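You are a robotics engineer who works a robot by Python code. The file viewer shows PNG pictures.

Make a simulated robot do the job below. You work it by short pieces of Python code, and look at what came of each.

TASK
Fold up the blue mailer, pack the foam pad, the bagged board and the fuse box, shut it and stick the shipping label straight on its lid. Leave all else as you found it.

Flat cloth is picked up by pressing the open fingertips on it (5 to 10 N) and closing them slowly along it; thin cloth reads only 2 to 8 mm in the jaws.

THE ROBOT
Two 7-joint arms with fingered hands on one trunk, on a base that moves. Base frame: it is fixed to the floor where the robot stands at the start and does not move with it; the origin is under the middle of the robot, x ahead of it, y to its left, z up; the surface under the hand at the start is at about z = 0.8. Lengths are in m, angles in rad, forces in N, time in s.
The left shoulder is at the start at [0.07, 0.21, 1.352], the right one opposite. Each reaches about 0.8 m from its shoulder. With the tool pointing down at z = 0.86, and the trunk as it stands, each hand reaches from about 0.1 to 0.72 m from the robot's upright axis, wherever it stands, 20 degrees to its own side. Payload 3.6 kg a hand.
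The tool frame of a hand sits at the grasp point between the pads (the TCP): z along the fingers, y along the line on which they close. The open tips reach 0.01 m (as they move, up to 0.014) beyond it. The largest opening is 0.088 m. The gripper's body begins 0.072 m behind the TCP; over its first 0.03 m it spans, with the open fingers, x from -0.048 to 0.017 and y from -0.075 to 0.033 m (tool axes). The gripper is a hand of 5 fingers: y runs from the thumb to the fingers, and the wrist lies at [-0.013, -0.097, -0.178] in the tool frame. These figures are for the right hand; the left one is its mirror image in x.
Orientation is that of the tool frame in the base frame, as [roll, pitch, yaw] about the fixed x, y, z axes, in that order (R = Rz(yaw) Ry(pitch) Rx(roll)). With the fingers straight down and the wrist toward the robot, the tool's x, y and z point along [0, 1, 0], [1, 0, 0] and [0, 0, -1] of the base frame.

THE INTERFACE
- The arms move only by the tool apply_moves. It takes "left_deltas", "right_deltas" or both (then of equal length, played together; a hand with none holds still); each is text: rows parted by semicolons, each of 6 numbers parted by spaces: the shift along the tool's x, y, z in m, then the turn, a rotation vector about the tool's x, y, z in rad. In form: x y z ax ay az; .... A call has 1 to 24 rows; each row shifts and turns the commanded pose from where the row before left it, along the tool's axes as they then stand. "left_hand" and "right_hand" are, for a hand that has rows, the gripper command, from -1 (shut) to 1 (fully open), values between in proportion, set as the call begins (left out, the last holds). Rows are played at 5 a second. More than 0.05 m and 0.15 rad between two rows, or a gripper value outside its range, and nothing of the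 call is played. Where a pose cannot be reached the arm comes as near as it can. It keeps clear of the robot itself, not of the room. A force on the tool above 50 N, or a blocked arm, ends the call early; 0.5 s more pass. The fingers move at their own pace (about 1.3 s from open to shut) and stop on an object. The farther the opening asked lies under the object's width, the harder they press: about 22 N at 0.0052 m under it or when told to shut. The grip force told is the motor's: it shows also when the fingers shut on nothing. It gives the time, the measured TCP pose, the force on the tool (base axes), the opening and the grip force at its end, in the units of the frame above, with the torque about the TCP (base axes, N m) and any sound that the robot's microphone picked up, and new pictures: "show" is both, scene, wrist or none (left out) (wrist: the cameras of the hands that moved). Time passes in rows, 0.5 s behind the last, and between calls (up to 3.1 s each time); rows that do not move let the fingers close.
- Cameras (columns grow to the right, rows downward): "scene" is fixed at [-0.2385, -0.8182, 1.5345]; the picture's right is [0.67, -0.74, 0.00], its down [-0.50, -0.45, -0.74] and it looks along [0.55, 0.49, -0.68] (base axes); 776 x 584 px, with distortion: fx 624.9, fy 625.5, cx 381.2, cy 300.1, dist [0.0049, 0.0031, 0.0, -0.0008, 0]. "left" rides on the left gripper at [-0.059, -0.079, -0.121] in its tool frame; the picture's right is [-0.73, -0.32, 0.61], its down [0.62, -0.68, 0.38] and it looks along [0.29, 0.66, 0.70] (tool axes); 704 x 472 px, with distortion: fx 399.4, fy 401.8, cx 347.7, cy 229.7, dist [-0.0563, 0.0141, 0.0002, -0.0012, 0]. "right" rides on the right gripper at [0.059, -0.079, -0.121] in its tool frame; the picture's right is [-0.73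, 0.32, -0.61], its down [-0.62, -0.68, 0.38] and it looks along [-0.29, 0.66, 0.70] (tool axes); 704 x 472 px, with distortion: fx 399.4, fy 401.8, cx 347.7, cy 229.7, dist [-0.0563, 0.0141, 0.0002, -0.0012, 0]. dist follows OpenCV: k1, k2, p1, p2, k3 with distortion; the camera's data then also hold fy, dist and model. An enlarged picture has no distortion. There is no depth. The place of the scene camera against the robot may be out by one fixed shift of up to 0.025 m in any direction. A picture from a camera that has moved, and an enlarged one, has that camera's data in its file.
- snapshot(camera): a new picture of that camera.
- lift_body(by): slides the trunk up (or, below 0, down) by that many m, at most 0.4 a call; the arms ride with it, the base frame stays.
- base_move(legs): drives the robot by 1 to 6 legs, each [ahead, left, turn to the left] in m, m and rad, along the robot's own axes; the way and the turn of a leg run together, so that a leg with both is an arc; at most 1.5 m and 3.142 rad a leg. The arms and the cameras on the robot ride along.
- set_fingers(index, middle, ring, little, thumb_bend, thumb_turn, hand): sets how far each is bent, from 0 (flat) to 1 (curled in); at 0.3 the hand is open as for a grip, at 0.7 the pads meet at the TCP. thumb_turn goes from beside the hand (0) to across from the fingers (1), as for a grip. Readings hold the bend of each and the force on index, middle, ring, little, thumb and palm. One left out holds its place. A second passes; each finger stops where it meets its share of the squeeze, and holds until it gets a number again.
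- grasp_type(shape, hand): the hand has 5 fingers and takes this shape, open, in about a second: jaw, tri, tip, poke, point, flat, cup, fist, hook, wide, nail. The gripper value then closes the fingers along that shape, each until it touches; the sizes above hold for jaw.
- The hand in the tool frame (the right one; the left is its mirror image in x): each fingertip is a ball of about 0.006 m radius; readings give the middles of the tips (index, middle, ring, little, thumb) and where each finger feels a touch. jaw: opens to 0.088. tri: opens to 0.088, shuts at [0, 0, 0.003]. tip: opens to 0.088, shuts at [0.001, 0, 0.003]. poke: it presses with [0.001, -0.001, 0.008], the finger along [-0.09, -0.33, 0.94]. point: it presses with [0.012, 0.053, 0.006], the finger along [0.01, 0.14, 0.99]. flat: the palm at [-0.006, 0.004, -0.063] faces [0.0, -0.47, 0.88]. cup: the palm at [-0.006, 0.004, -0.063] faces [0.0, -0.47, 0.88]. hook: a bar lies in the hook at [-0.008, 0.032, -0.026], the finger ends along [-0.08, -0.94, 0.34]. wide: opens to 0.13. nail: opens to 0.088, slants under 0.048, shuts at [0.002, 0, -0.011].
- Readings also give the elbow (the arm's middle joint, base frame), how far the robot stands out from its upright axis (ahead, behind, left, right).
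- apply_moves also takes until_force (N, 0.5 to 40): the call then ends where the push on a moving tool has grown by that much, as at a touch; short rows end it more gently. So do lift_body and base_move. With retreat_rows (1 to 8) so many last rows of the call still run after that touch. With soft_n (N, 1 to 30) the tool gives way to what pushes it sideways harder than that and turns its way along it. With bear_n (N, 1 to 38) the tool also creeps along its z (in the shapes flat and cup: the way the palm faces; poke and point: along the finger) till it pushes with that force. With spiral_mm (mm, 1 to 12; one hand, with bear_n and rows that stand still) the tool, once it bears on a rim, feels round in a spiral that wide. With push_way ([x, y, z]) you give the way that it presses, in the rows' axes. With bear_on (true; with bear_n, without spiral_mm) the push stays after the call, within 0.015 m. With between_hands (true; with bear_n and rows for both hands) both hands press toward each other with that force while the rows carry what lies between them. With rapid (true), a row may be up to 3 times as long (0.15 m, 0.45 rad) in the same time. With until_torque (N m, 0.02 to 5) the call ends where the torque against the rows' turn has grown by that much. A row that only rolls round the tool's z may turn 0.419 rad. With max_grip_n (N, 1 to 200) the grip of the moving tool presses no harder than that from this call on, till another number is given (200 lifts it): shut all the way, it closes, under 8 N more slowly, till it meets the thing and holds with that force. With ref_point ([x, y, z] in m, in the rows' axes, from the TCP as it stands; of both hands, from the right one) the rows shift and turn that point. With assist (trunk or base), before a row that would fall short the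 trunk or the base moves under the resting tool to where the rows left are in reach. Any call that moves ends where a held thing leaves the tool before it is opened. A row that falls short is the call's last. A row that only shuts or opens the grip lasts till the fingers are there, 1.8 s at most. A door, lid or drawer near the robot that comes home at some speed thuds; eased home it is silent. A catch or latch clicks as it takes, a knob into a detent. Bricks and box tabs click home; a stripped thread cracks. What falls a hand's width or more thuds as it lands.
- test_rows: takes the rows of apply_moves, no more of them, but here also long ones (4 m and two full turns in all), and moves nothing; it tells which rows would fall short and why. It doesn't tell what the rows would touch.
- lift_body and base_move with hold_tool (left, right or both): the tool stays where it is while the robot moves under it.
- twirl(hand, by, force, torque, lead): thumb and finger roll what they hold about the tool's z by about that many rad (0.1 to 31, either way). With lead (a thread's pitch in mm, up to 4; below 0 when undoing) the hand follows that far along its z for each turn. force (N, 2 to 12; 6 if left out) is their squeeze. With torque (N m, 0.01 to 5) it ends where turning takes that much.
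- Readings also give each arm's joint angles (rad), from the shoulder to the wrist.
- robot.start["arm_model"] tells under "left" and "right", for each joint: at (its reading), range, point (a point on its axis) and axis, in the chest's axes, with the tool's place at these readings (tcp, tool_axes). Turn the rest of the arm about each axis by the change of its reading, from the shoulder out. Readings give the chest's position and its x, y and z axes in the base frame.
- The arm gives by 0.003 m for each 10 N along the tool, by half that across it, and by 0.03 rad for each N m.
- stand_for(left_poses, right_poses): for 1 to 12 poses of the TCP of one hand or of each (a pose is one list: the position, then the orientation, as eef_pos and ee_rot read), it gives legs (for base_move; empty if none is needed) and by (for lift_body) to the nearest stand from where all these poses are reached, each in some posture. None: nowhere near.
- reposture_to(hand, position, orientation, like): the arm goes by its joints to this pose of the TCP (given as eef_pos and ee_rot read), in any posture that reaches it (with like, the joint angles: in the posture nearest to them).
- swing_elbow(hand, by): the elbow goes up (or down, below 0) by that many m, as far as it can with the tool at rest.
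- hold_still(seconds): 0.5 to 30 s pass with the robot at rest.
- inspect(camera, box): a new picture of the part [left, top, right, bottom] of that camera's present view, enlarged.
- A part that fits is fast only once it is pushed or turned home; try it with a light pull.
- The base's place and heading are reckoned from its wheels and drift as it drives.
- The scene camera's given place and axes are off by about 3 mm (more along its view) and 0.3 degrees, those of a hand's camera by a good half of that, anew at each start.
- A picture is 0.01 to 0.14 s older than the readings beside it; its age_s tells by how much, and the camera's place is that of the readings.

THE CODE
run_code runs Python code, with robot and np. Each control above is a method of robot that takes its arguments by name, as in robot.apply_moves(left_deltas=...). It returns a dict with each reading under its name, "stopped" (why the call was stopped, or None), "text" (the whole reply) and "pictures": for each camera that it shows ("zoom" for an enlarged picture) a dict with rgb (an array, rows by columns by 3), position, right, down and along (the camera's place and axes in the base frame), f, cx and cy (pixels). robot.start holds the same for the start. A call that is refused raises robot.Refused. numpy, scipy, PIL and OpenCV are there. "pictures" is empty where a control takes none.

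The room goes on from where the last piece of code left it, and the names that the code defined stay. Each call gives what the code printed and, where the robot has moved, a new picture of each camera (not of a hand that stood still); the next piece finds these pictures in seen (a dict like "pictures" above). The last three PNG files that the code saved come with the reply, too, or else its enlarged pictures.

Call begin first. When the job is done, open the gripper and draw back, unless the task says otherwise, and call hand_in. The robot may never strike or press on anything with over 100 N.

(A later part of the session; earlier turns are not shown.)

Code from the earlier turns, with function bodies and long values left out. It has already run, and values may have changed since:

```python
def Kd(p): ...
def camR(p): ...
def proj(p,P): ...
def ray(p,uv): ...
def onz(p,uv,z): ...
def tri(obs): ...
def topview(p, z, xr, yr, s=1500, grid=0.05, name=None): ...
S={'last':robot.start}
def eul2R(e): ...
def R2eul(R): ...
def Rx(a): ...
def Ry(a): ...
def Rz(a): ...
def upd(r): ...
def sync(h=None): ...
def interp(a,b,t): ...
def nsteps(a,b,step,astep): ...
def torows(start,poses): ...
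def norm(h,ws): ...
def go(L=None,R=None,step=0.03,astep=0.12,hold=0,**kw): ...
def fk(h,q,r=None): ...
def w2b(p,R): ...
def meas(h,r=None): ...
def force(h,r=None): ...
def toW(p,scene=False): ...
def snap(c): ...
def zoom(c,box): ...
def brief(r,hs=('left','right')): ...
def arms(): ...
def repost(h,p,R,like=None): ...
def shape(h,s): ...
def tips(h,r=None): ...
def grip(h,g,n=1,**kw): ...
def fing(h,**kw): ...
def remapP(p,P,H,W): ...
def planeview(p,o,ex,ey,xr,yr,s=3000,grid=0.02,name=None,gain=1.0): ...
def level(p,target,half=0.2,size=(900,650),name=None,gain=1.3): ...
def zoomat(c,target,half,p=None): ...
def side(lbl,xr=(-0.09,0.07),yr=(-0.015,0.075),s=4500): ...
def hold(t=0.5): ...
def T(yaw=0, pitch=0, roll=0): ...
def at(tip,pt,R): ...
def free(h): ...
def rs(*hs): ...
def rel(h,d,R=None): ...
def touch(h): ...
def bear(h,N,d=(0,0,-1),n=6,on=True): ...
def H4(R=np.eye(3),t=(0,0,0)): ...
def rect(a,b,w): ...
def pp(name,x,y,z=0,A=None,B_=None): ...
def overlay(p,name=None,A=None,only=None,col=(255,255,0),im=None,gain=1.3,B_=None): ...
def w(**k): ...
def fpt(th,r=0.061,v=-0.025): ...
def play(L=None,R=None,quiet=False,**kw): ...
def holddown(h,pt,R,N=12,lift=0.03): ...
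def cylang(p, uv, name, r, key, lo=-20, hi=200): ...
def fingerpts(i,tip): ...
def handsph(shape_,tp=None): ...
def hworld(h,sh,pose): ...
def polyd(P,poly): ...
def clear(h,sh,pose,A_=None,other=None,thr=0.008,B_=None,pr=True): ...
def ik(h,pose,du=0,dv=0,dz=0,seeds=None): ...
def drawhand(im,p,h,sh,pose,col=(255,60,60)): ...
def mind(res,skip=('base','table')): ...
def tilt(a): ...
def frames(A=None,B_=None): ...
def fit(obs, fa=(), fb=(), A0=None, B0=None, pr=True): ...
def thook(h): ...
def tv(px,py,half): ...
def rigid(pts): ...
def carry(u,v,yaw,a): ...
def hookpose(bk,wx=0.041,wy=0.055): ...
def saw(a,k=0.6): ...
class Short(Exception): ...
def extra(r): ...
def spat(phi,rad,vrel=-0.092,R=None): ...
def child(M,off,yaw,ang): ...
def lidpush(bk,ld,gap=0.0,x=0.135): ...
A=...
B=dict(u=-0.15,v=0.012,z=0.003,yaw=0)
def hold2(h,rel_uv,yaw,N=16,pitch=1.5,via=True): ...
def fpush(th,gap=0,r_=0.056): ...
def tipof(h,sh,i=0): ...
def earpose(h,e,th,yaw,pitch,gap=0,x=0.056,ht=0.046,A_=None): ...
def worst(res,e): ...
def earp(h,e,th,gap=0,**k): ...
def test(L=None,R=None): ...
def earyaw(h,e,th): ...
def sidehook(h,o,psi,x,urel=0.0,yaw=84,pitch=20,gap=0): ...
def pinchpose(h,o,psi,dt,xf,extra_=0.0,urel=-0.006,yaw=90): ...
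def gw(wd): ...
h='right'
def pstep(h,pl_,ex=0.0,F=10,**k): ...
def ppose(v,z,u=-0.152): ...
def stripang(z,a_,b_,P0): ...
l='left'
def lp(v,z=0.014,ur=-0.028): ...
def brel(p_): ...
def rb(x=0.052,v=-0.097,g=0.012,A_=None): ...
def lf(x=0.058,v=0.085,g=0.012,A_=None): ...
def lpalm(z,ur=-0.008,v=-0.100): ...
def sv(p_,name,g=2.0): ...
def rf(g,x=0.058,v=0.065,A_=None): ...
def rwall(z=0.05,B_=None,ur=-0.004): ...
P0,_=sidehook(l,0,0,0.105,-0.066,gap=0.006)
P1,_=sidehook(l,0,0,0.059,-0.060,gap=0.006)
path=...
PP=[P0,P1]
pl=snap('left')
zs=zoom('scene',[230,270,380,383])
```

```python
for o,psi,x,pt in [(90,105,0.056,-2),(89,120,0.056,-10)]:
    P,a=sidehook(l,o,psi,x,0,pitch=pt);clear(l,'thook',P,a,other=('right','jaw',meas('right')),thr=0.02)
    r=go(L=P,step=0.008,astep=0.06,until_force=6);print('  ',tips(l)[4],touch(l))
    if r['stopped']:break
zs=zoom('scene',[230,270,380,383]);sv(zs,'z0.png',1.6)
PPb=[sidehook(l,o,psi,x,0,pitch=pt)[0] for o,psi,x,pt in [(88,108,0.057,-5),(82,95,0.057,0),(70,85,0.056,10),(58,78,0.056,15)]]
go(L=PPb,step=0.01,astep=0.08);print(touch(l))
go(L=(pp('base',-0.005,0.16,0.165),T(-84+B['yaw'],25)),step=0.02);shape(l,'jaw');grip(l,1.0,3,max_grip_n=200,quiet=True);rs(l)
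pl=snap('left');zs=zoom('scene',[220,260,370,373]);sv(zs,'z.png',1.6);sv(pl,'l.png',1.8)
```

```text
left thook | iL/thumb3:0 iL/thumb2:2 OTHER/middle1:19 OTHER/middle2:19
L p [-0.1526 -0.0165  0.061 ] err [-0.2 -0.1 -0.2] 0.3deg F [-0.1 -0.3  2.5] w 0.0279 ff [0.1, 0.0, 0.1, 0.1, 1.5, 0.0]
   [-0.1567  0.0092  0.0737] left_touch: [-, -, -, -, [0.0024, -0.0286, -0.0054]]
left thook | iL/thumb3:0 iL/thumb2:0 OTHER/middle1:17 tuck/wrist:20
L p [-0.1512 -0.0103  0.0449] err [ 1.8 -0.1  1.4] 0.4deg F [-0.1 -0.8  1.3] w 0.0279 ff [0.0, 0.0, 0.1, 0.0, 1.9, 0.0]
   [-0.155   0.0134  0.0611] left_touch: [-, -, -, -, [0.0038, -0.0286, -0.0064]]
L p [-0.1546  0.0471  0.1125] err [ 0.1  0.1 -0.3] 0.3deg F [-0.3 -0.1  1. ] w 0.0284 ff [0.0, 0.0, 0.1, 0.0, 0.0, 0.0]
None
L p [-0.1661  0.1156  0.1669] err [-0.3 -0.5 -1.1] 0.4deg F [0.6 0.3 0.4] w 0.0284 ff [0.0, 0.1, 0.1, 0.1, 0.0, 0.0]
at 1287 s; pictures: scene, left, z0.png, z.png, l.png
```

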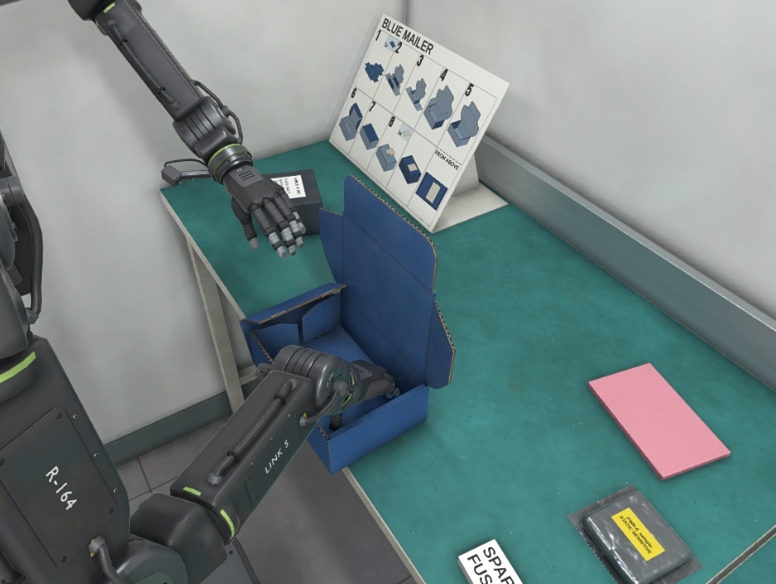

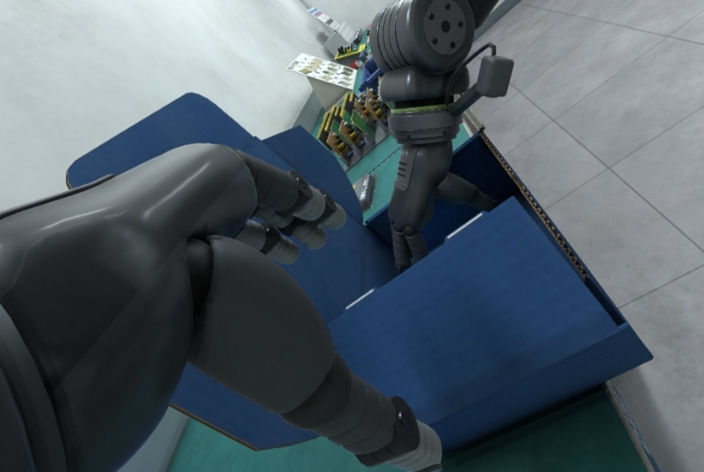

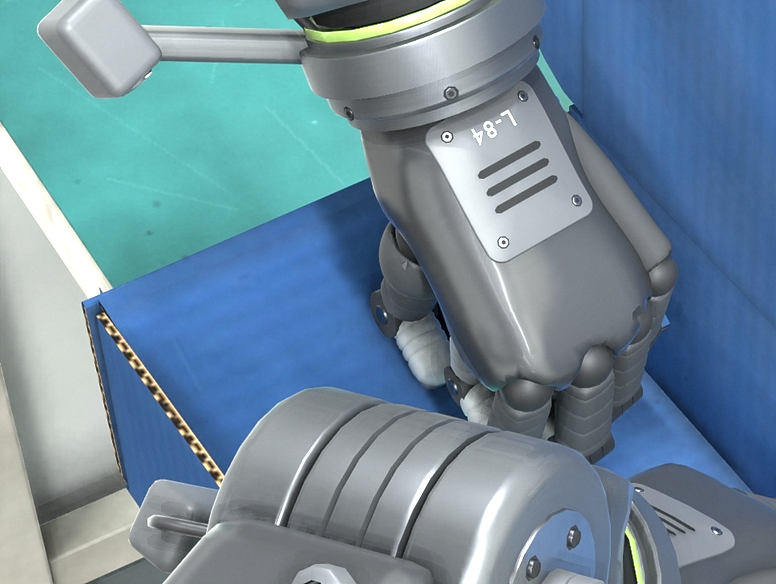

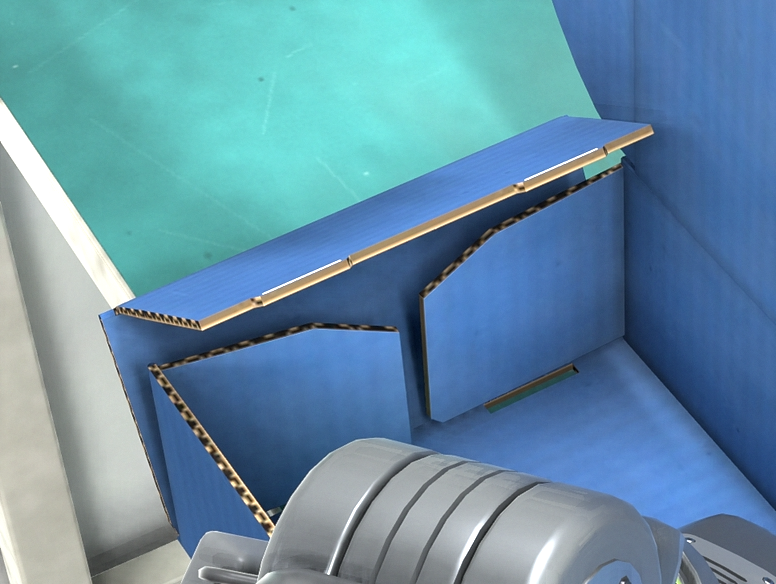

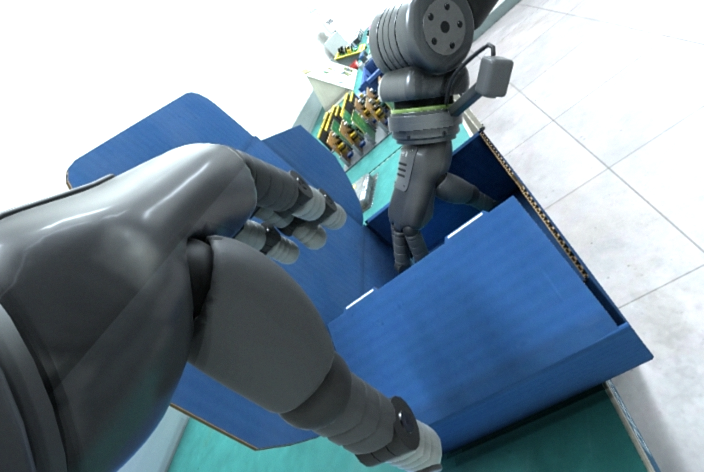

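```python
obs=[(pl,'iL',(0.073,0.073,-0.003),(513,196)),(zs,'iL',(0.073,0.073,-0.003),(199,321)),(zs,'iL',(0.073,-0.073,-0.003),(651,124)),(zs,'iL',(0,0.073,-0.003),(114,308)),(zs,'iL',(0,-0.073,-0.003),(566,116)),(pl,'oL',(0.075,0.0778,-0.003),(627,323)),(zs,'oL',(0.075,0.0778,-0.0015),(101,316)),(pl,'oL',(0,0.0778,-0.003),(654,357))]
a2,b2=fit(obs,['oL','sL','iL'],[],A0=w(oL=68,sL=50,iL=40));A.update(oL=a2['oL'],sL=a2['sL'],iL=a2['iL'])
o0=a2['oL'];ps0=a2['sL']+a2['iL']
PLAN=[(o0,ps0,0.035,0.050),(78,100,0.037,0.050),(90,115,0.04,0.05),(90,130,0.043,0.051),(90,145,0.046,0.052),(90,157,0.049,0.053),(90,165,0.051,0.053),(90,172,0.052,0.053),(90,180,0.053,0.053)]
QQ=[]
for pl_ in PLAN:
    P,a,wd,pt=pinchpose('left',*pl_,yaw=88);QQ.append(P);print(np.round(pl_,3),P[0].round(3),'w %.4f g %.2f pitch %.0f'%(wd,gw(wd),pt),ik('left',P)[0],end=' ')
    res=clear('left','jaw' if wd>0.066 else 'half' if wd>0.022 else 'shut',P,a,other=('right','jaw',meas('right')),thr=0.012,pr=False)
    print(' '.join('%s/%s:%d'%(k[0],k[1],round(v*1000)) for k,v in sorted(res.items(),key=lambda x:x[1]) if k[0] not in('oL','iL','sL','eFL','eBL')))
P=QQ[0];pre=(P[0]-P[1][:,2]*0.055,P[1]);clear(l,'jaw',pre,thr=0.02);clear(l,'jaw',P,thr=0.012)
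test(L=[(pre[0]+[0,0,0.03],P[1]),pre]+QQ)
```

```text
{'oL': np.float64(70.1), 'sL': np.float64(80.6), 'iL': np.float64(-5.6)} {} res [ 3. -7. -6.  5.  8. -5.  4.  1. -8.  0.  3. -3. -5.  0.  2. -1.]
[70.074 74.949  0.035  0.05 ] [-0.165  0.078  0.076] w 0.0731 g 0.66 pitch 66 0.015 table/wrist:9
[ 78.    100.      0.037   0.05 ] [-0.165  0.062  0.065] w 0.0641 g 0.46 pitch 44 0.001 
[ 90.   115.     0.04   0.05] [-0.164  0.049  0.053] w 0.0575 g 0.31 pitch 26 0.0 
[ 90.    130.      0.043   0.051] [-0.164  0.051  0.045] w 0.0497 g 0.13 pitch 18 0.0 
[ 90.    145.      0.046   0.052] [-0.164  0.054  0.038] w 0.0401 g -0.09 pitch 11 0.0 
[ 90.    157.      0.049   0.053] [-0.165  0.058  0.032] w 0.0312 g -0.29 pitch 6 0.0 
[ 90.    165.      0.051   0.053] [-0.165  0.062  0.029] w 0.0245 g -0.44 pitch 4 0.0 
[ 90.    172.      0.052   0.053] [-0.165  0.065  0.027] w 0.0183 g -0.58 pitch 2 0.0 
[ 90.    180.      0.053   0.053] [-0.165  0.068  0.026] w 0.0110 g -0.75 pitch 0 0.0 
left jaw | 
left jaw | oL/thumb3:6 table/wrist:9 iL/middle3:9 iL/index3:9
  TEST: left hand would fall short: row 3 (row 3: joint 6 at its end (1 is at the shoulder); short by 0.055 m and 0.017 rad; another posture of the arm reaches the last pose; with assist the robot looks for a place from which the rows are in reach) | left fingertips at the last pose, as now bent (base frame): [[0.148, -0.317, 0.825], [0.161, -0.32, 0.823], [0.175, -0.324, 0.827], [0.188, -0.323, 0.843], [
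at 1289 s; pictures: scene
```

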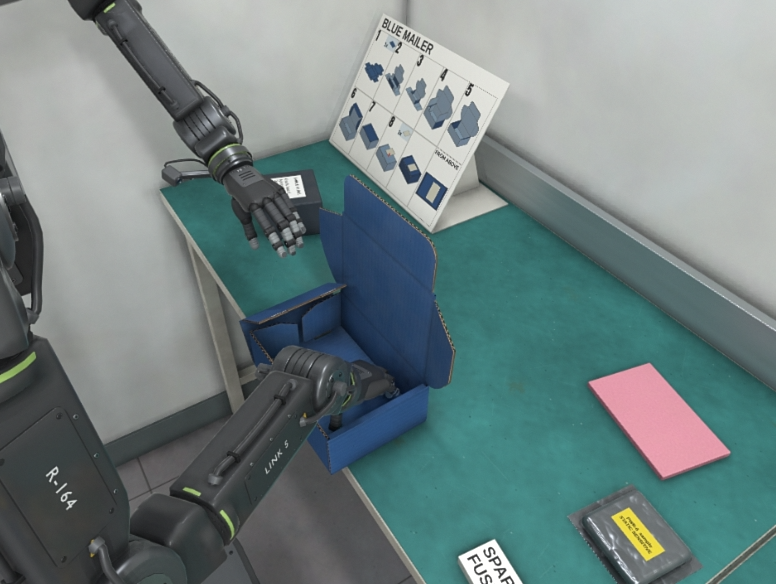

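```python
PLAN=[(78,102,0.032,0.048),(90,115,0.04,0.05),(90,130,0.043,0.051),(90,145,0.046,0.052),(90,157,0.049,0.053),(90,165,0.051,0.053),(90,172,0.052,0.053),(90,180,0.053,0.053)]
QQ=[pinchpose('left',*pl_,yaw=86)[0] for pl_ in PLAN];print([round(pinchpose('left',*pl_,yaw=86)[3]) for pl_ in PLAN])
P=QQ[0];pre=(P[0]+[0,0.03,0.045],P[1]);clear(l,'jaw',pre,thr=0.02)
for f_ in (0.66,0.33,0):clear(l,'jaw',(P[0]+f_*np.array([0,0.03,0.045]),P[1]),thr=0.012)
r=test(L=[(pre[0]+[0,0,0.03],P[1]),pre]+QQ)
```

```text
[41, 26, 18, 11, 6, 4, 2, 0]
left jaw | 
left jaw | iL/middle3:8 iL/index3:8 iL/ring3:11
left jaw | iL/ring3:-6 iL/index3:-5 iL/middle3:-5 iL/middle2:4 iL/index2:4 iL/ring2:7 iL/little3:9
left jaw | iL/index2:-7 iL/middle2:-7 iL/little3:-6 iL/ring2:-5 iL/ring3:-4 iL/index3:-2 iL/middle3:-2 iL/little2:3 iL/index1:6 oL/thumb3:8 oL/thumb2:8 iL/ring1:8
  TEST: every row is in reach | left fingertips at the last pose, as now bent (base frame): [[0.149, -0.318, 0.825], [0.163, -0.32, 0.823], [0.177, -0.323, 0.827], [0.19, -0.322, 0.843], [0.17, -0.221, 0.826]]
at 1292 s; pictures: scene
```

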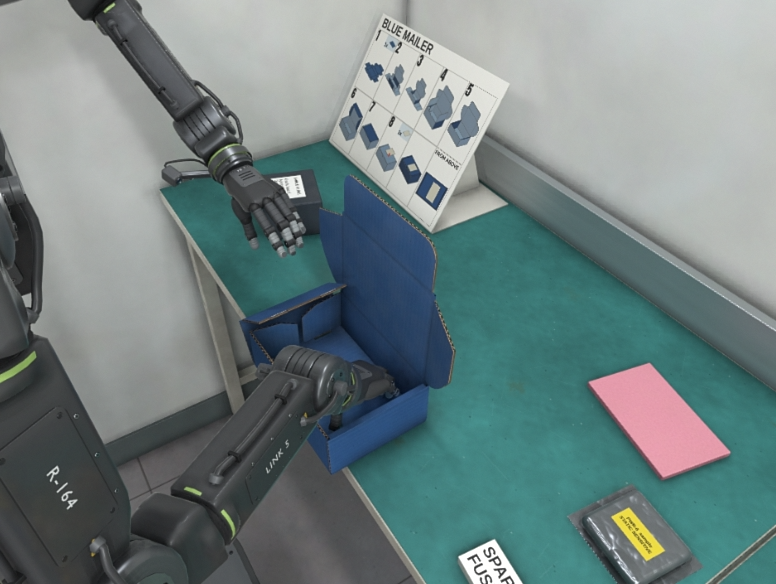

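```python
go(L=[(pre[0]+[0,0,0.03],P[1]),pre],step=0.02,astep=0.1,until_force=6);rs(l)
r=go(L=P,step=0.008,until_force=6,left_hand=0.85);print(tips(l),touch(l));arms()
if not r['stopped']:
    grip(l,gw(pinchpose('left',*PLAN[0])[2]),3,max_grip_n=16)
    for pl_ in PLAN[1:5]:
        r,a=pstep(l,pl_,yaw=86,F=7)
        if r['stopped'] or force(l)[2]>5:break
brief(S['last'],['right'])
zs=zoom('scene',[230,285,380,398]);sv(zs,'z.png',1.6)
```

```text
L p [-0.1641  0.0926  0.1125] err [ 0.7 -0.2  0.7] 0.4deg F [ 0.3  0.3 -0.2] w 0.0803 ff [0.1, 0.1, 0.0, 0.1, 0.2, 0.1]
L p [-0.1651  0.0634  0.0684] err [-0.3  0.5  1.6] 0.3deg F [0.2 0.1 1.3] w 0.0792 ff [0.3, 0.3, 0.0, 0.1, 0.0, 0.1]
[[-0.166   0.0251  0.0971]
 [-0.1518  0.0271  0.0968]
 [-0.1384  0.0302  0.0989]
 [-0.1271  0.0426  0.1095]
 [-0.1694  0.0984  0.0354]] left_touch: [[-0.0048, 0.0446, 0.0076], [0.0088, 0.0437, 0.0083], -, -, -]
left q [0.956, 0.674, -2.073, 1.347, 0.494, 0.775, 0.363] elbowW [-0.2798  0.3823  0.3768]
right q [-0.086, 0.353, -0.548, 1.737, 0.131, -0.815, 0.195] elbowW [-0.4854 -0.3014  0.2442]
chestW [-0.5493  0.0032  0.5364] base [-0.2265, -0.2294, -0.266]
L p [-0.1663  0.0623  0.0674] err [-1.5 -0.5  0.6] 0.2deg F [0.  0.  0.2] w 0.0603 ff [0.1, 0.5, 0.0, 0.1, 0.9, 0.1]
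L p [-0.1646  0.0492  0.0547] err [-0.4  0.1  1.4] 0.1deg F [0.2 3.  2.3] w 0.0573 ff [0.1, 0.9, 0.2, 0.0, 1.8, 0.0]
    (90, 115, 0.04, 0.05) wd 0.0575 mid [-0.153  0.019  0.066] th [-0.168  0.077  0.038] left_touch: [-, [0.0081, 0.0299, 0.0071], [0.0233, 0.0276, 0.0037], -, [0.0002, -0.0279, 0.0045]] []
L p [-0.1651  0.0515  0.0475] err [-0.8  0.5  2.4] 0.6deg F [1.4 1.7 4. ] w 0.0429 ff [0.8, 1.7, 0.0, 0.0, 3.2, 0.0]
    (90, 130, 0.043, 0.051) wd 0.0497 mid [-0.153  0.025  0.053] th [-0.168  0.077  0.035] left_touch: [[-0.0046, 0.0228, 0.0059], [0.0084, 0.0244, 0.0065], -, -, [0.0004, -0.0228, 0.0047]] []
L p [-0.1654  0.0555  0.039 ] err [-0.9  1.1  1.5] 0.4deg F [0.5 1.1 4. ] w 0.036 ff [1.0, 1.8, 0.1, 0.1, 2.4, 0.0]
    (90, 145, 0.046, 0.052) wd 0.0401 mid [-0.154  0.033  0.04 ] th [-0.168  0.078  0.032] left_touch: [[-0.0039, 0.019, 0.0054], [0.0094, 0.0204, 0.0045], -, -, [0.0004, -0.018, 0.0023]] []
  STOP: stopped in row 2 (left hand): the force on the tool changed by as much as was asked; the commanded pose now li
L p [-0.1647  0.0601  0.0347] err [0. 0. 0.] 0.0deg F [-0.3  1.7  2.5] w 0.0285 ff [0.8, 1.3, 0.0, 0.4, 4.1, 0.1]
    (90, 157, 0.049, 0.053) wd 0.0312 mid [-0.154  0.042  0.034] th [-0.167  0.077  0.032] left_touch: [[-0.0051, 0.0134, 0.0038], [0.0093, 0.0143, 0.0039], -, [0.0358, 0.0126, -0.0089], [-0.0006, -0.0142, 0.0022]] []
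R p [-0.1502 -0.0963  0.0108] err [-0.9 -0.1  0.1] 0.5deg F [-0.4 -0.7 15.9] w 0.0765 ff [0.0, 7.3, 0.0, 0.1, 8.5, 0.0]
at 1309 s; pictures: scene, left, z.png
```

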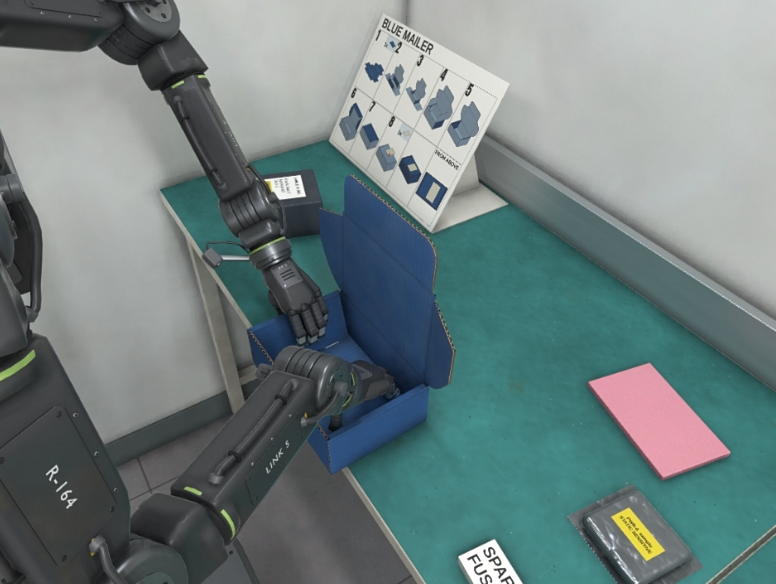

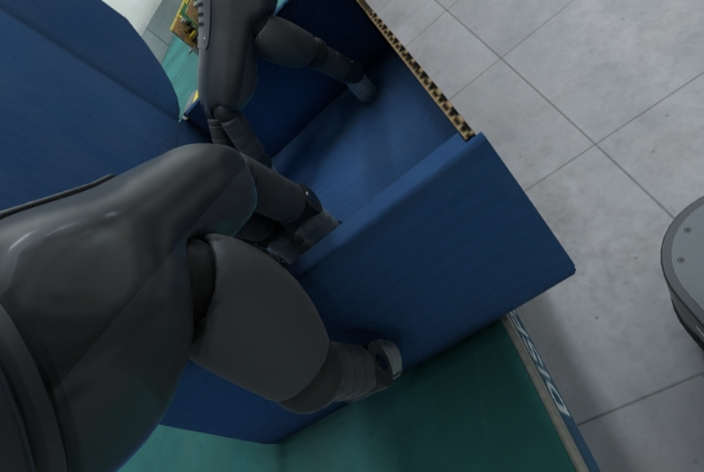

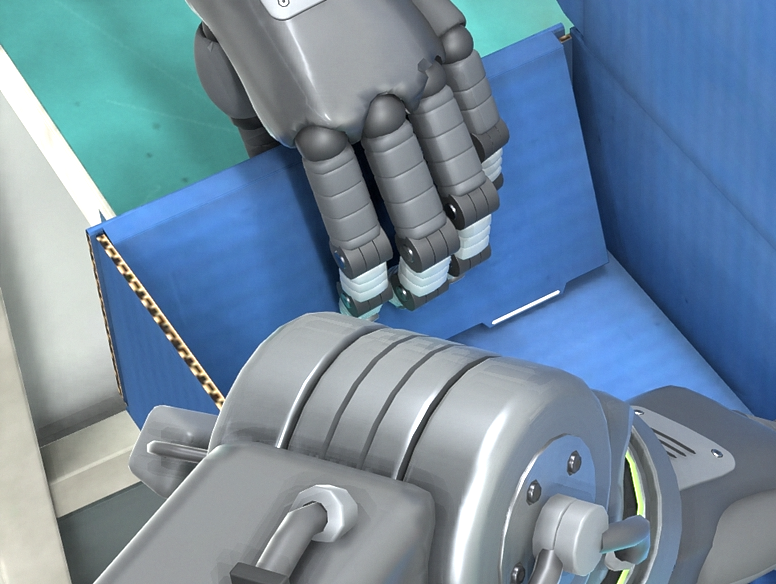

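```python
def closeto(wd,z=0.0345,F=9):
    # thumb stays on the outer wall: TCP sits wd/2 inside its outer face
    q=pp('base',-0.006,0.1175-wd/2,0);q[2]=z
    r=go(L=(q,T(-88+B['yaw'],4)),step=0.002,until_force=F,left_hand=gw(wd+0.001),max_grip_n=22,hold=2)
    print('   wd',wd,brel(tips(l)[1]),brel(tips(l)[4]),touch(l));return r
for wd in (0.024,0.019,0.014):
    r=closeto(wd)
    if r['stopped'] or 'click' in r['text']:break
zs=zoom('scene',[230,285,380,398]);sv(zs,'z.png',1.6)
```

```text
L p [-0.1651  0.0598  0.0333] err [-0.4 -1.9 -1.2] 0.2deg F [0.  0.9 2.7] w 0.0235 ff [0.3, 1.3, 0.0, 0.4, 1.7, 0.0]
   wd 0.024 [0.0043 0.0856 0.028 ] [-0.0074  0.1224  0.0256] left_touch: [[-0.0044, 0.0119, 0.0046], [0.0098, 0.0131, 0.0052], -, [0.0357, 0.0108, -0.0093], [0.0, -0.0147, 0.0025]]
L p [-0.1652  0.0629  0.0326] err [-0.5 -1.2 -1.9] 0.3deg F [-0.1 -1.9  1.2] w 0.0214 ff [2.2, 2.9, 0.2, 1.8, 4.4, 0.0]
   wd 0.019 [0.0033 0.0902 0.0271] [-0.007   0.1235  0.0261] left_touch: [[-0.0051, 0.0121, 0.0032], [0.0088, 0.0132, 0.0045], -, [0.0363, 0.011, -0.0088], [-0.0003, -0.0126, 0.0016]]
L p [-0.1639  0.0634  0.0331] err [ 1.  -3.2 -1.4] 0.4deg F [-0.  -4.5  0.8] w 0.0172 ff [7.1, 6.1, 1.5, 2.1, 11.7, 0.0]
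   wd 0.014 [0.0051 0.0907 0.0277] [-0.0055  0.1217  0.027 ] left_touch: [[-0.0046, 0.0119, 0.0045], [0.0099, 0.013, 0.0057], [0.0226, 0.0122, 0.0015], [0.0361, 0.0113, -0.0093], [-0.0004, -0.011, 0.0019]]
at 1318 s; pictures: scene, left, z.png
```

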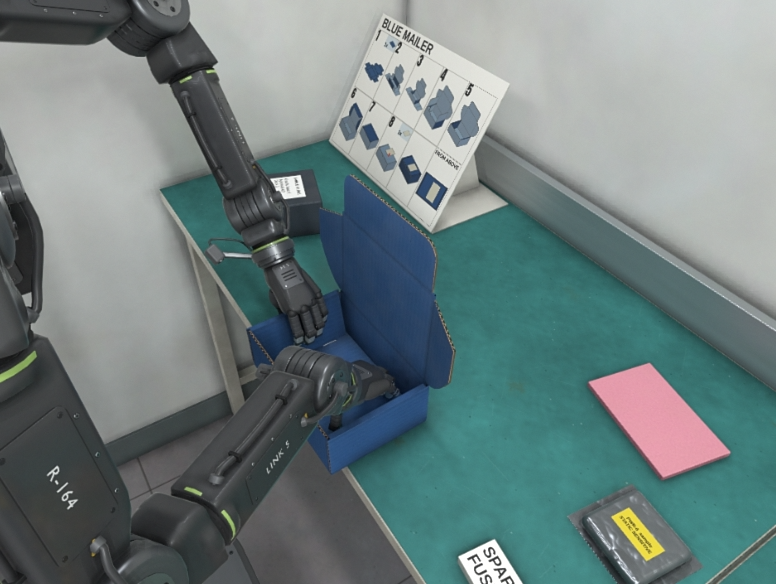

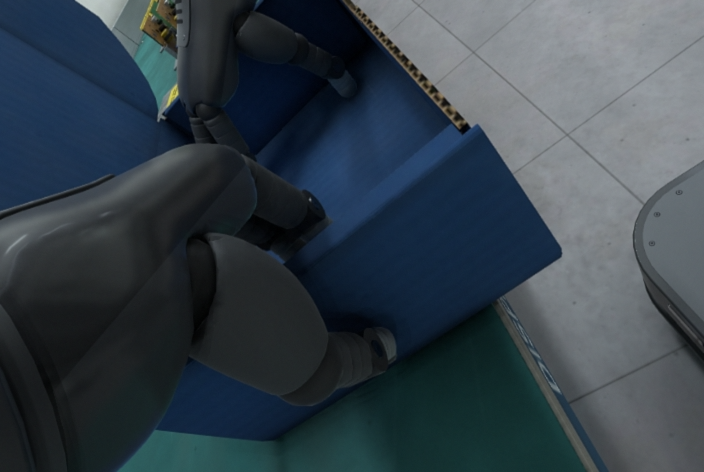

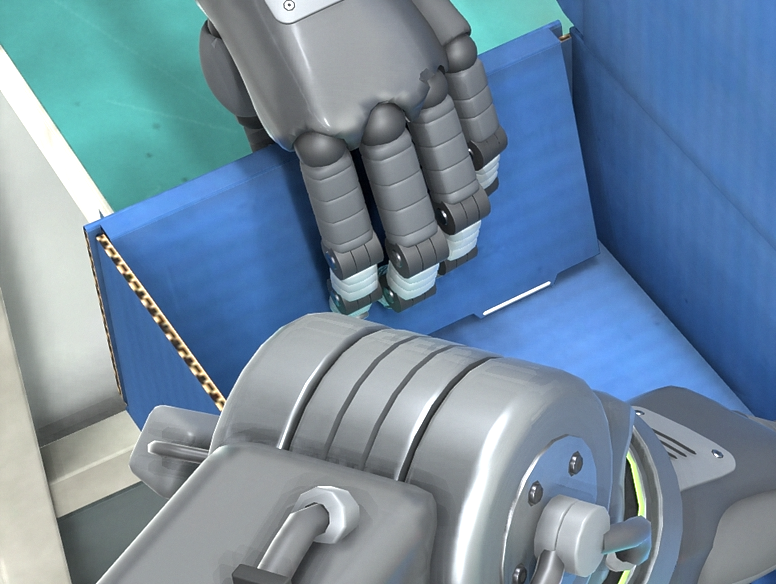

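```python
q=pp('base',-0.006,0.1075,0);q[2]=0.0375
r=go(L=(q,T(-88+B['yaw'],4)),step=0.001,left_hand=-1,max_grip_n=200,hold=5)
print(brel(tips(l)[1]),brel(tips(l)[4]),touch(l));brief(r,['right'])
zs=zoom('scene',[230,285,380,398]);sv(zs,'z.png',1.6)
```

```text
L p [-0.1645  0.0646  0.0335] err [ 0.2  1.  -4. ] 0.3deg F [-0.9  2.4 -0.2] w 0.0143 ff [7.2, 5.0, 1.5, 2.6, 19.4, 0.0]
[0.0038 0.097  0.0286] [-0.0064  0.1215  0.0271] left_touch: [[-0.0034, 0.0087, 0.0024], [0.0105, 0.0093, 0.0032], [0.0229, 0.0085, -0.0003], [0.0367, 0.008, -0.0099], [0.0001, -0.0106, 0.0024]]
R p [-0.1503 -0.096   0.0108] err [-1.   0.2  0.1] 0.4deg F [-0.3  0.6 16.2] w 0.0756 ff [0.0, 7.6, 0.1, 0.0, 8.1, 0.0]
at 1323 s; pictures: scene, left, z.png
```

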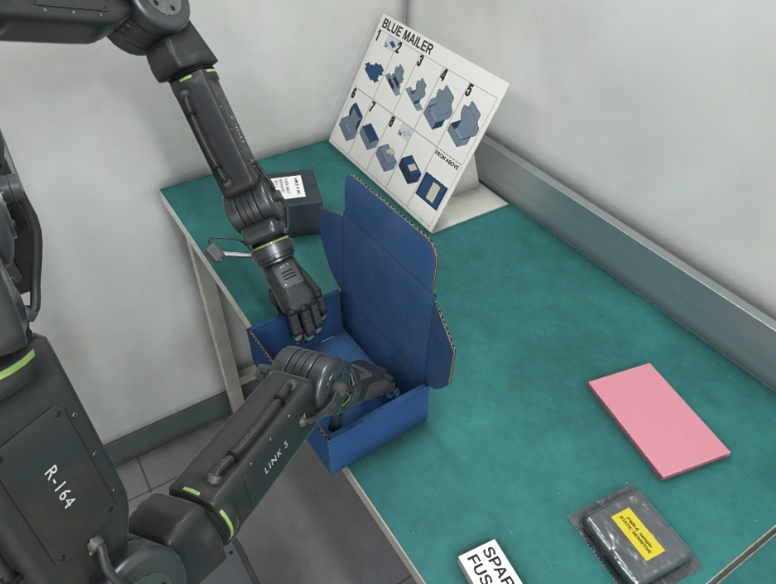

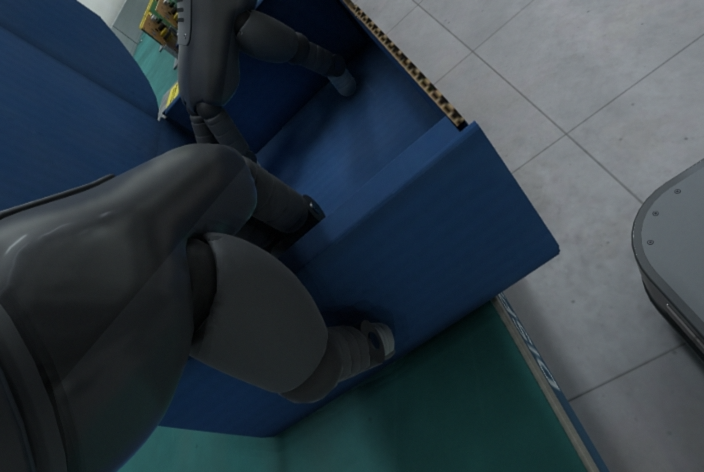

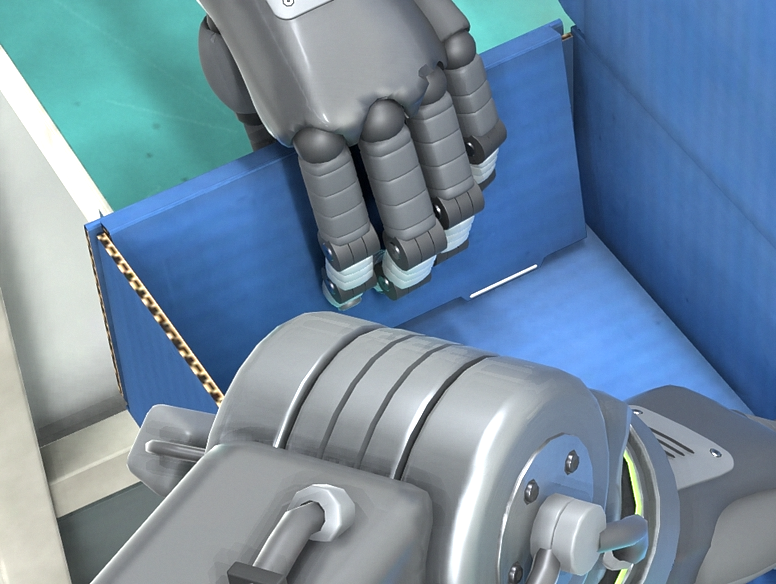

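```python
for dv,z in [(0.110,0.040),(0.112,0.042),(0.113,0.043)]:
    q=pp('base',-0.006,dv,0);q[2]=z
    r=go(L=(q,T(-88+B['yaw'],4)),step=0.001,hold=3)
    print('  ',brel(tips(l)[1]),brel(tips(l)[4]),touch(l))
    if 'click' in r['text'] or r['left_grip_width']<0.007:break
brief(r,['right'])
zs=zoom('scene',[230,285,380,398]);sv(zs,'z.png',1.6)
```

```text
L p [-0.1661  0.0647  0.0379] err [-1.3 -1.5 -2.1] 0.3deg F [-0.1  1.  -0.6] w 0.013 ff [5.7, 4.1, 2.0, 3.0, 16.0, 0.1]
   [0.0036 0.097  0.0331] [-0.0074  0.1199  0.0332] left_touch: [[-0.005, 0.0067, 0.0015], [0.0098, 0.0079, 0.0024], [0.0237, 0.0074, -0.0004], [0.0347, 0.0078, -0.0099], [0.0002, -0.0069, 0.0022]]
L p [-0.1648  0.0667  0.0407] err [ 0.1 -1.4 -1.3] 0.4deg F [-1.5  2.5  0.4] w 0.0077 ff [6.6, 5.2, 0.8, 4.3, 18.7, 0.0]
   [0.0035 0.101  0.0351] [-0.0066  0.1186  0.037 ] left_touch: [[-0.0047, 0.0042, 0.0021], [0.0098, 0.0054, 0.0019], [0.0235, 0.0068, -0.0011], [0.0358, 0.008, -0.0097], [-0.0007, -0.005, 0.0015]]
L p [-0.1659  0.0674  0.0411] err [-1.  -1.7 -1.9] 0.4deg F [-0.5  0.4  0.7] w 0.0074 ff [6.8, 5.5, 1.0, 4.7, 17.6, 0.0]
   [0.0024 0.1018 0.0355] [-0.0077  0.1194  0.0374] left_touch: [[-0.0049, 0.0037, 0.0028], [0.0095, 0.005, 0.0033], [0.0234, 0.0063, -0.0014], [0.0362, 0.0066, -0.01], [0.0001, -0.0059, 0.0012]]
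R p [-0.1494 -0.0972  0.0134] err [-0.  -0.9  2.7] 0.8deg F [-1.  -0.8 16.2] w 0.0759 ff [0.1, 10.1, 0.0, 0.1, 6.3, 0.0]
at 1331 s; pictures: scene, left, z.png
```

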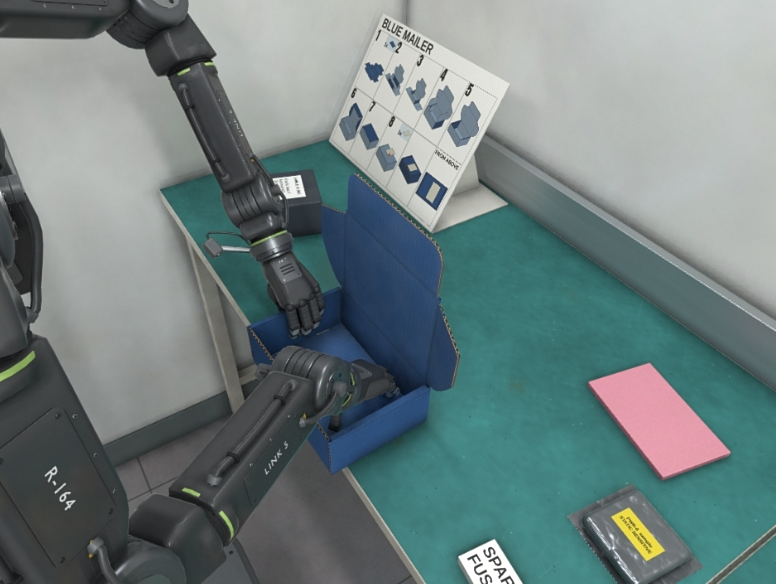

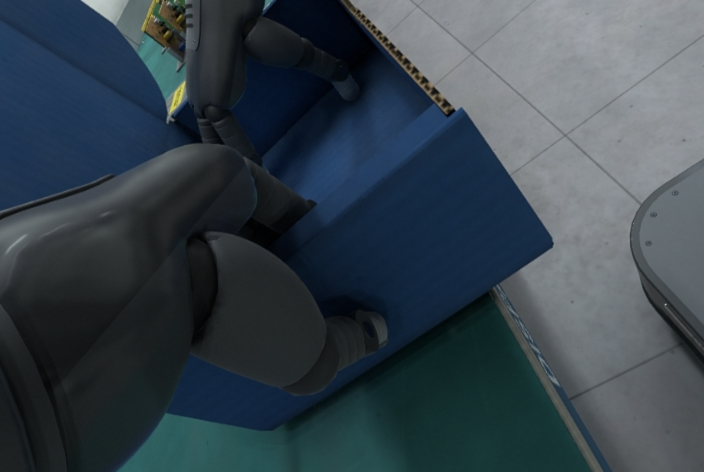

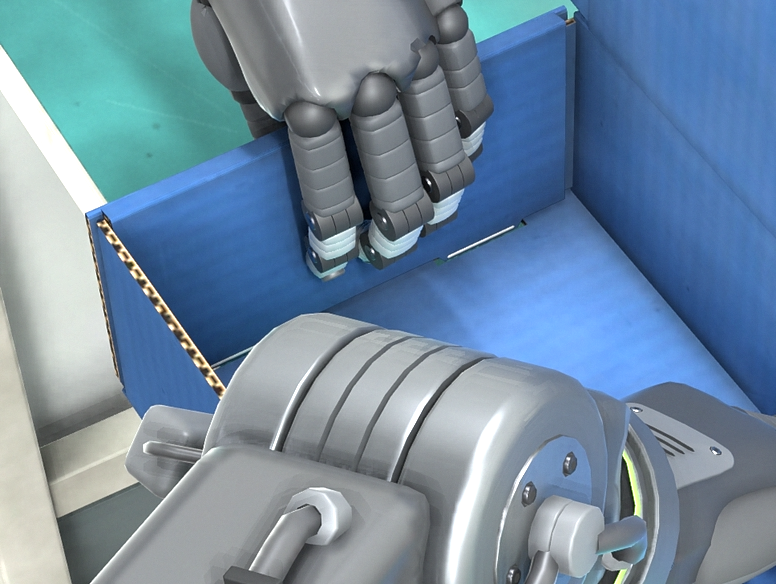

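```python
for z_ in (0.039,0.035,0.032,0.029):
    q=pp('base',-0.006,0.1115,0);q[2]=z_
    r=go(L=(q,T(-88+B['yaw'],4)),step=0.001,hold=3);brief(r,['right'])
    if force(l)[2]>9:break
zs=zoom('scene',[230,285,380,398]);sv(zs,'z.png',1.6)
```

```text
L p [-0.1656  0.0664  0.0375] err [-0.7 -1.2 -1.5] 0.5deg F [1.  3.3 0.3] w 0.0053 ff [5.9, 5.0, 0.9, 4.1, 18.7, 0.0]
R p [-0.1487 -0.0973  0.0117] err [ 0.6 -1.1  1. ] 0.7deg F [-1.5 -2.3 15.1] w 0.0763 ff [0.1, 10.2, 0.0, 0.0, 5.0, 0.0]
L p [-0.1655  0.0684  0.0334] err [-0.6  0.7 -1.6] 0.5deg F [-2.3  3.6 -0.1] w 0.0058 ff [5.8, 4.9, 0.8, 4.0, 19.6, 0.0]
R p [-0.1487 -0.0962  0.0115] err [ 0.6 -0.   0.8] 0.5deg F [ 0.2 -2.6 15.8] w 0.0765 ff [0.0, 9.3, 0.1, 0.0, 6.2, 0.0]
L p [-0.1661  0.0667  0.0332] err [-1.2 -0.9  1.2] 0.4deg F [-1.8  3.2  2.2] w 0.0058 ff [6.2, 5.3, 1.1, 4.2, 20.6, 0.0]
R p [-0.1486 -0.0965  0.0112] err [ 0.7 -0.3  0.5] 0.6deg F [ 2.  -1.2 15.2] w 0.0758 ff [0.0, 3.7, 0.0, 0.0, 11.1, 0.0]
L p [-0.1653  0.0671  0.0327] err [-0.4 -0.6  3.7] 0.4deg F [-1.4  4.8  8.4] w 0.0062 ff [6.3, 5.6, 1.0, 3.8, 22.0, 0.1]
R p [-0.1487 -0.0966  0.0112] err [ 0.6 -0.4  0.5] 0.5deg F [ 2.1 -1.7 15.3] w 0.076 ff [0.0, 5.9, 0.1, 0.0, 9.2, 0.0]
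at 1341 s; pictures: scene, left, z.png
```

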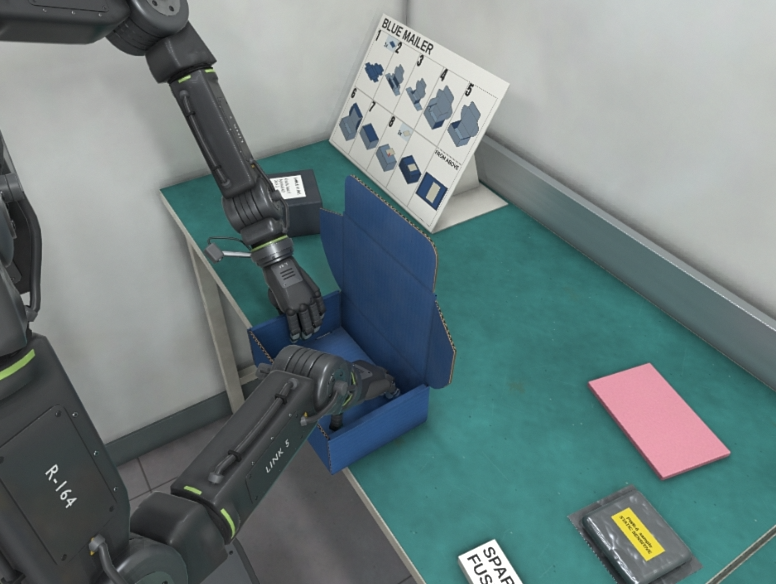

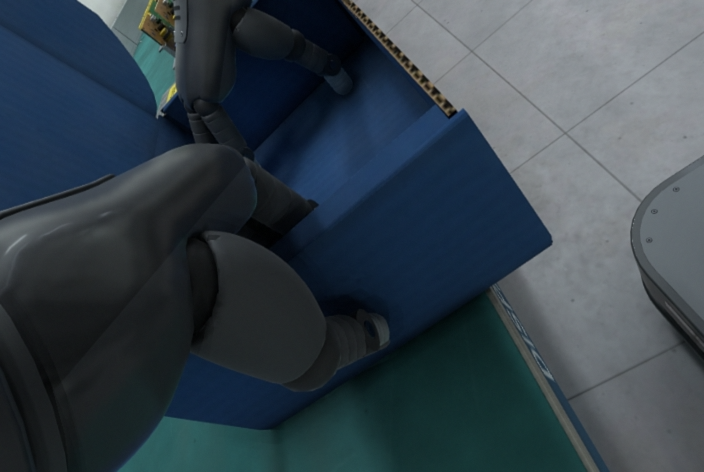

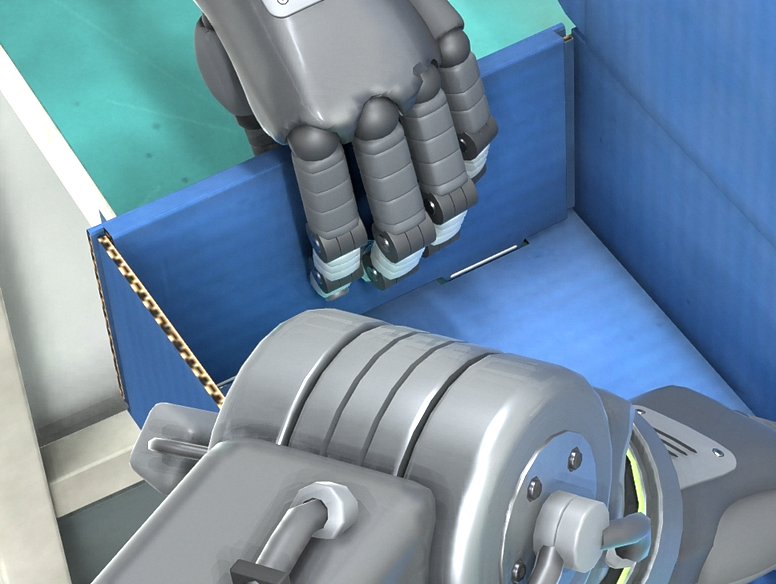

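```python
q=pp('base',-0.006,0.111,0);q[2]=0.031
r=go(L=(q,T(-88+B['yaw'],4)),step=0.001,hold=1,quiet=True)
for mg in (10,5):
    r=grip(l,-1,4,max_grip_n=mg);print(touch(l))
r=grip(l,gw(0.016),4);print(touch(l))
zs=zoom('scene',[260,300,360,375]);sv(zs,'z.png',1.6)
```

```text
L p [-0.1654  0.0662  0.0331] err [-0.5 -0.9  2.1] 0.4deg F [0.4 3.9 2.8] w 0.007 ff [1.2, 2.0, 0.3, 3.0, 10.7, 0.0]
left_touch: [[-0.0056, 0.0024, 0.0027], [0.0089, 0.0043, 0.0025], -, [0.0359, 0.0061, -0.0104], [-0.0001, -0.0063, 0.0021]]
  >> heard: click, click, click, click
L p [-0.1648  0.0662  0.0318] err [ 0.1 -0.9  0.8] 0.2deg F [-1.7  3.4  3.4] w 0.0074 ff [0.5, 0.6, 0.2, 2.2, 6.1, 0.0]
left_touch: [[-0.0042, 0.0032, 0.0024], [0.0097, 0.0018, 0.003], -, [0.0357, 0.0051, -0.0112], [0.0002, -0.0063, 0.0028]]
  >> heard: click, click
L p [-0.1645  0.0662  0.0317] err [ 0.4 -1.   0.7] 0.3deg F [-0.7 -0.2 -0.6] w 0.0166 ff [0.1, 0.0, 0.0, 0.0, 0.0, 0.0]
None
at 1352 s; pictures: scene, left, z.png
```

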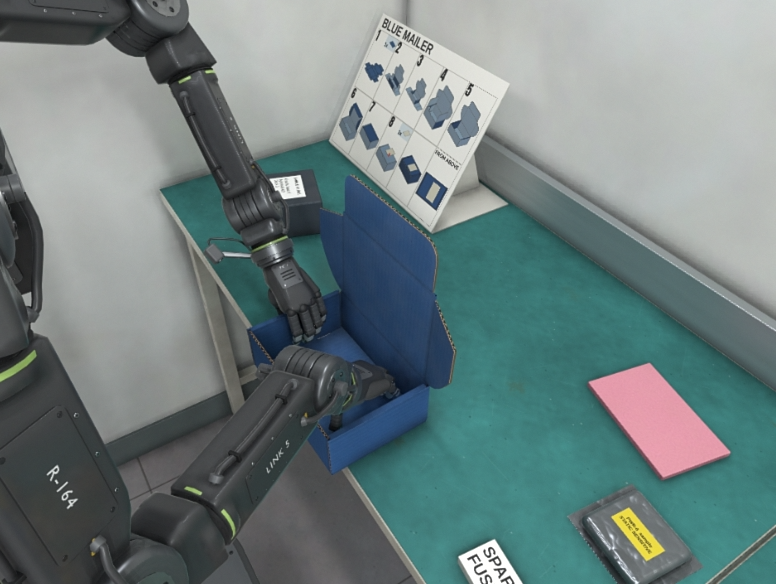

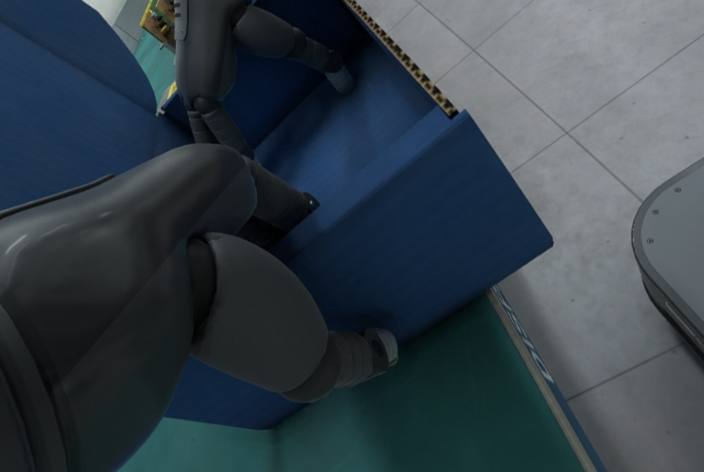

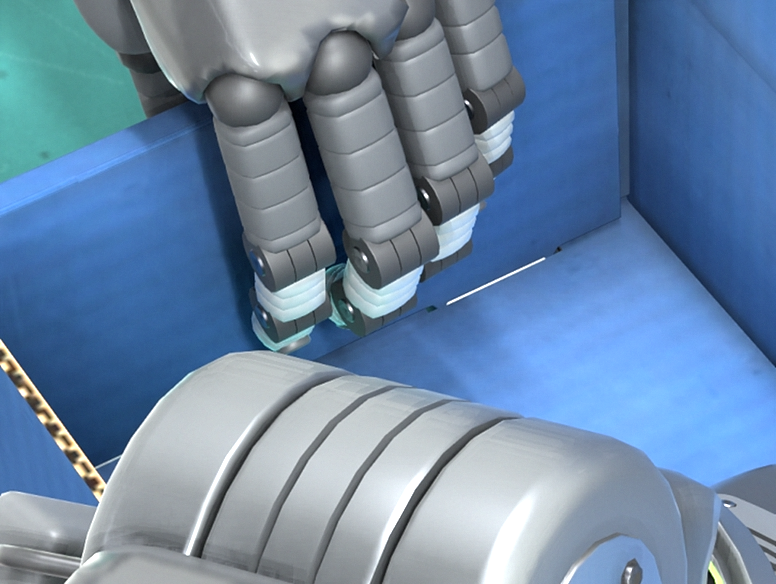

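```python
A.update(oL=90,sL=75,iL=105,eFL=90,eBL=90)
grip(l,0.0,2,max_grip_n=200,quiet=True);rs(l)
go(L=[rel(l,[0,0,0.07]),(pp('base',-0.02,0.13,0.125),T(-88+B['yaw'],22))],step=0.015,until_force=5);shape(l,'flat');rs(l)
sync(h);go(R=rel(h,[0,0,0.11]),step=0.015,quiet=True);rs(h)
go(R=(pp('base',-0.03,-0.06,0.135),T(70,20)),step=0.02,quiet=True)
Rl=T(-90+B['yaw'],22)
clear('left','flat',lpalm(0.084,ur=0.003,v=0.124),other=('right','jaw',meas('right')),thr=0.015)
go(L=[lpalm(0.14,ur=0.003,v=0.124),lpalm(0.098,ur=0.003,v=0.124)],step=0.02,until_force=4);rs(l)
go(L=lpalm(0.075,ur=0.003,v=0.124),step=0.002,until_force=4);print(touch(l))
r=bear(l,10,n=5);print(touch(l))
pr=snap('right');zr=zoomat('right',pp('base',0,0.108,0.004),0.085,p=pr);sv(zr,'r0.png',2.5)
sync(l);r=bear(l,38,n=14);print(touch(l))
zr=zoomat('right',pp('base',0,0.108,0.004),0.085,p=pr);sv(zr,'r1.png',2.5)
```

```text
L p [-0.1807  0.0853  0.1265] err [-1.  -0.2 -1.5] 0.4deg F [ 0.2 -0.9 -0.2] w 0.0433 ff [0.0, 0.1, 0.0, 0.0, 0.0, 0.0]
left flat | sL/thumb2:-2 iL/thumb2:-1 sL/thumb1:-1 oL/thumb1:0 oL/thumb2:1 iL/thumb1:3 eFL/thumb2:4 eFL/thumb1:5 iL/thumb3:8 sL/thumb3:9 sL/palm:12 sL/little1:12
L p [-0.1615  0.0595  0.0406] err [ 0.1 -0.8 -0.5] 0.3deg F [0.6 0.5 0.1] w 0.0 ff [0.1, 0.1, 0.0, 0.0, 0.0, 0.0]
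  STOP: stopped in row 11 (left hand): the force on the tool changed by as much as was asked; the commanded pose now l
L p [-0.162   0.0601  0.0259] err [0. 0. 0.] 0.0deg F [-1.3  0.2  1.2] w 0.0 ff [0.0, 0.0, 0.1, 0.0, 2.2, 0.0]
left_touch: [-, -, -, -, [-0.0228, 0.0151, -0.0516]]
L p [-0.1601  0.0601  0.0254] err [ 1.9 -0.  -0.5] 0.3deg F [0.5 0.4 9.3] w 0.0 ff [0.0, 0.0, 0.0, 0.0, 9.5, 0.1]
left_touch: [-, -, -, -, [-0.0244, 0.0151, -0.0518]]
L p [-0.1612  0.0591  0.0209] err [-1.1 -1.  -4.5] 1.3deg F [ 0.4  0.3 37. ] w 0.0 ff [0.0, 0.0, 0.0, 0.0, 37.9, 0.1]
left_touch: [-, -, -, -, [-0.0234, 0.0135, -0.0551]]
at 1378 s; pictures: scene, right, left, r0.png, r1.png
```

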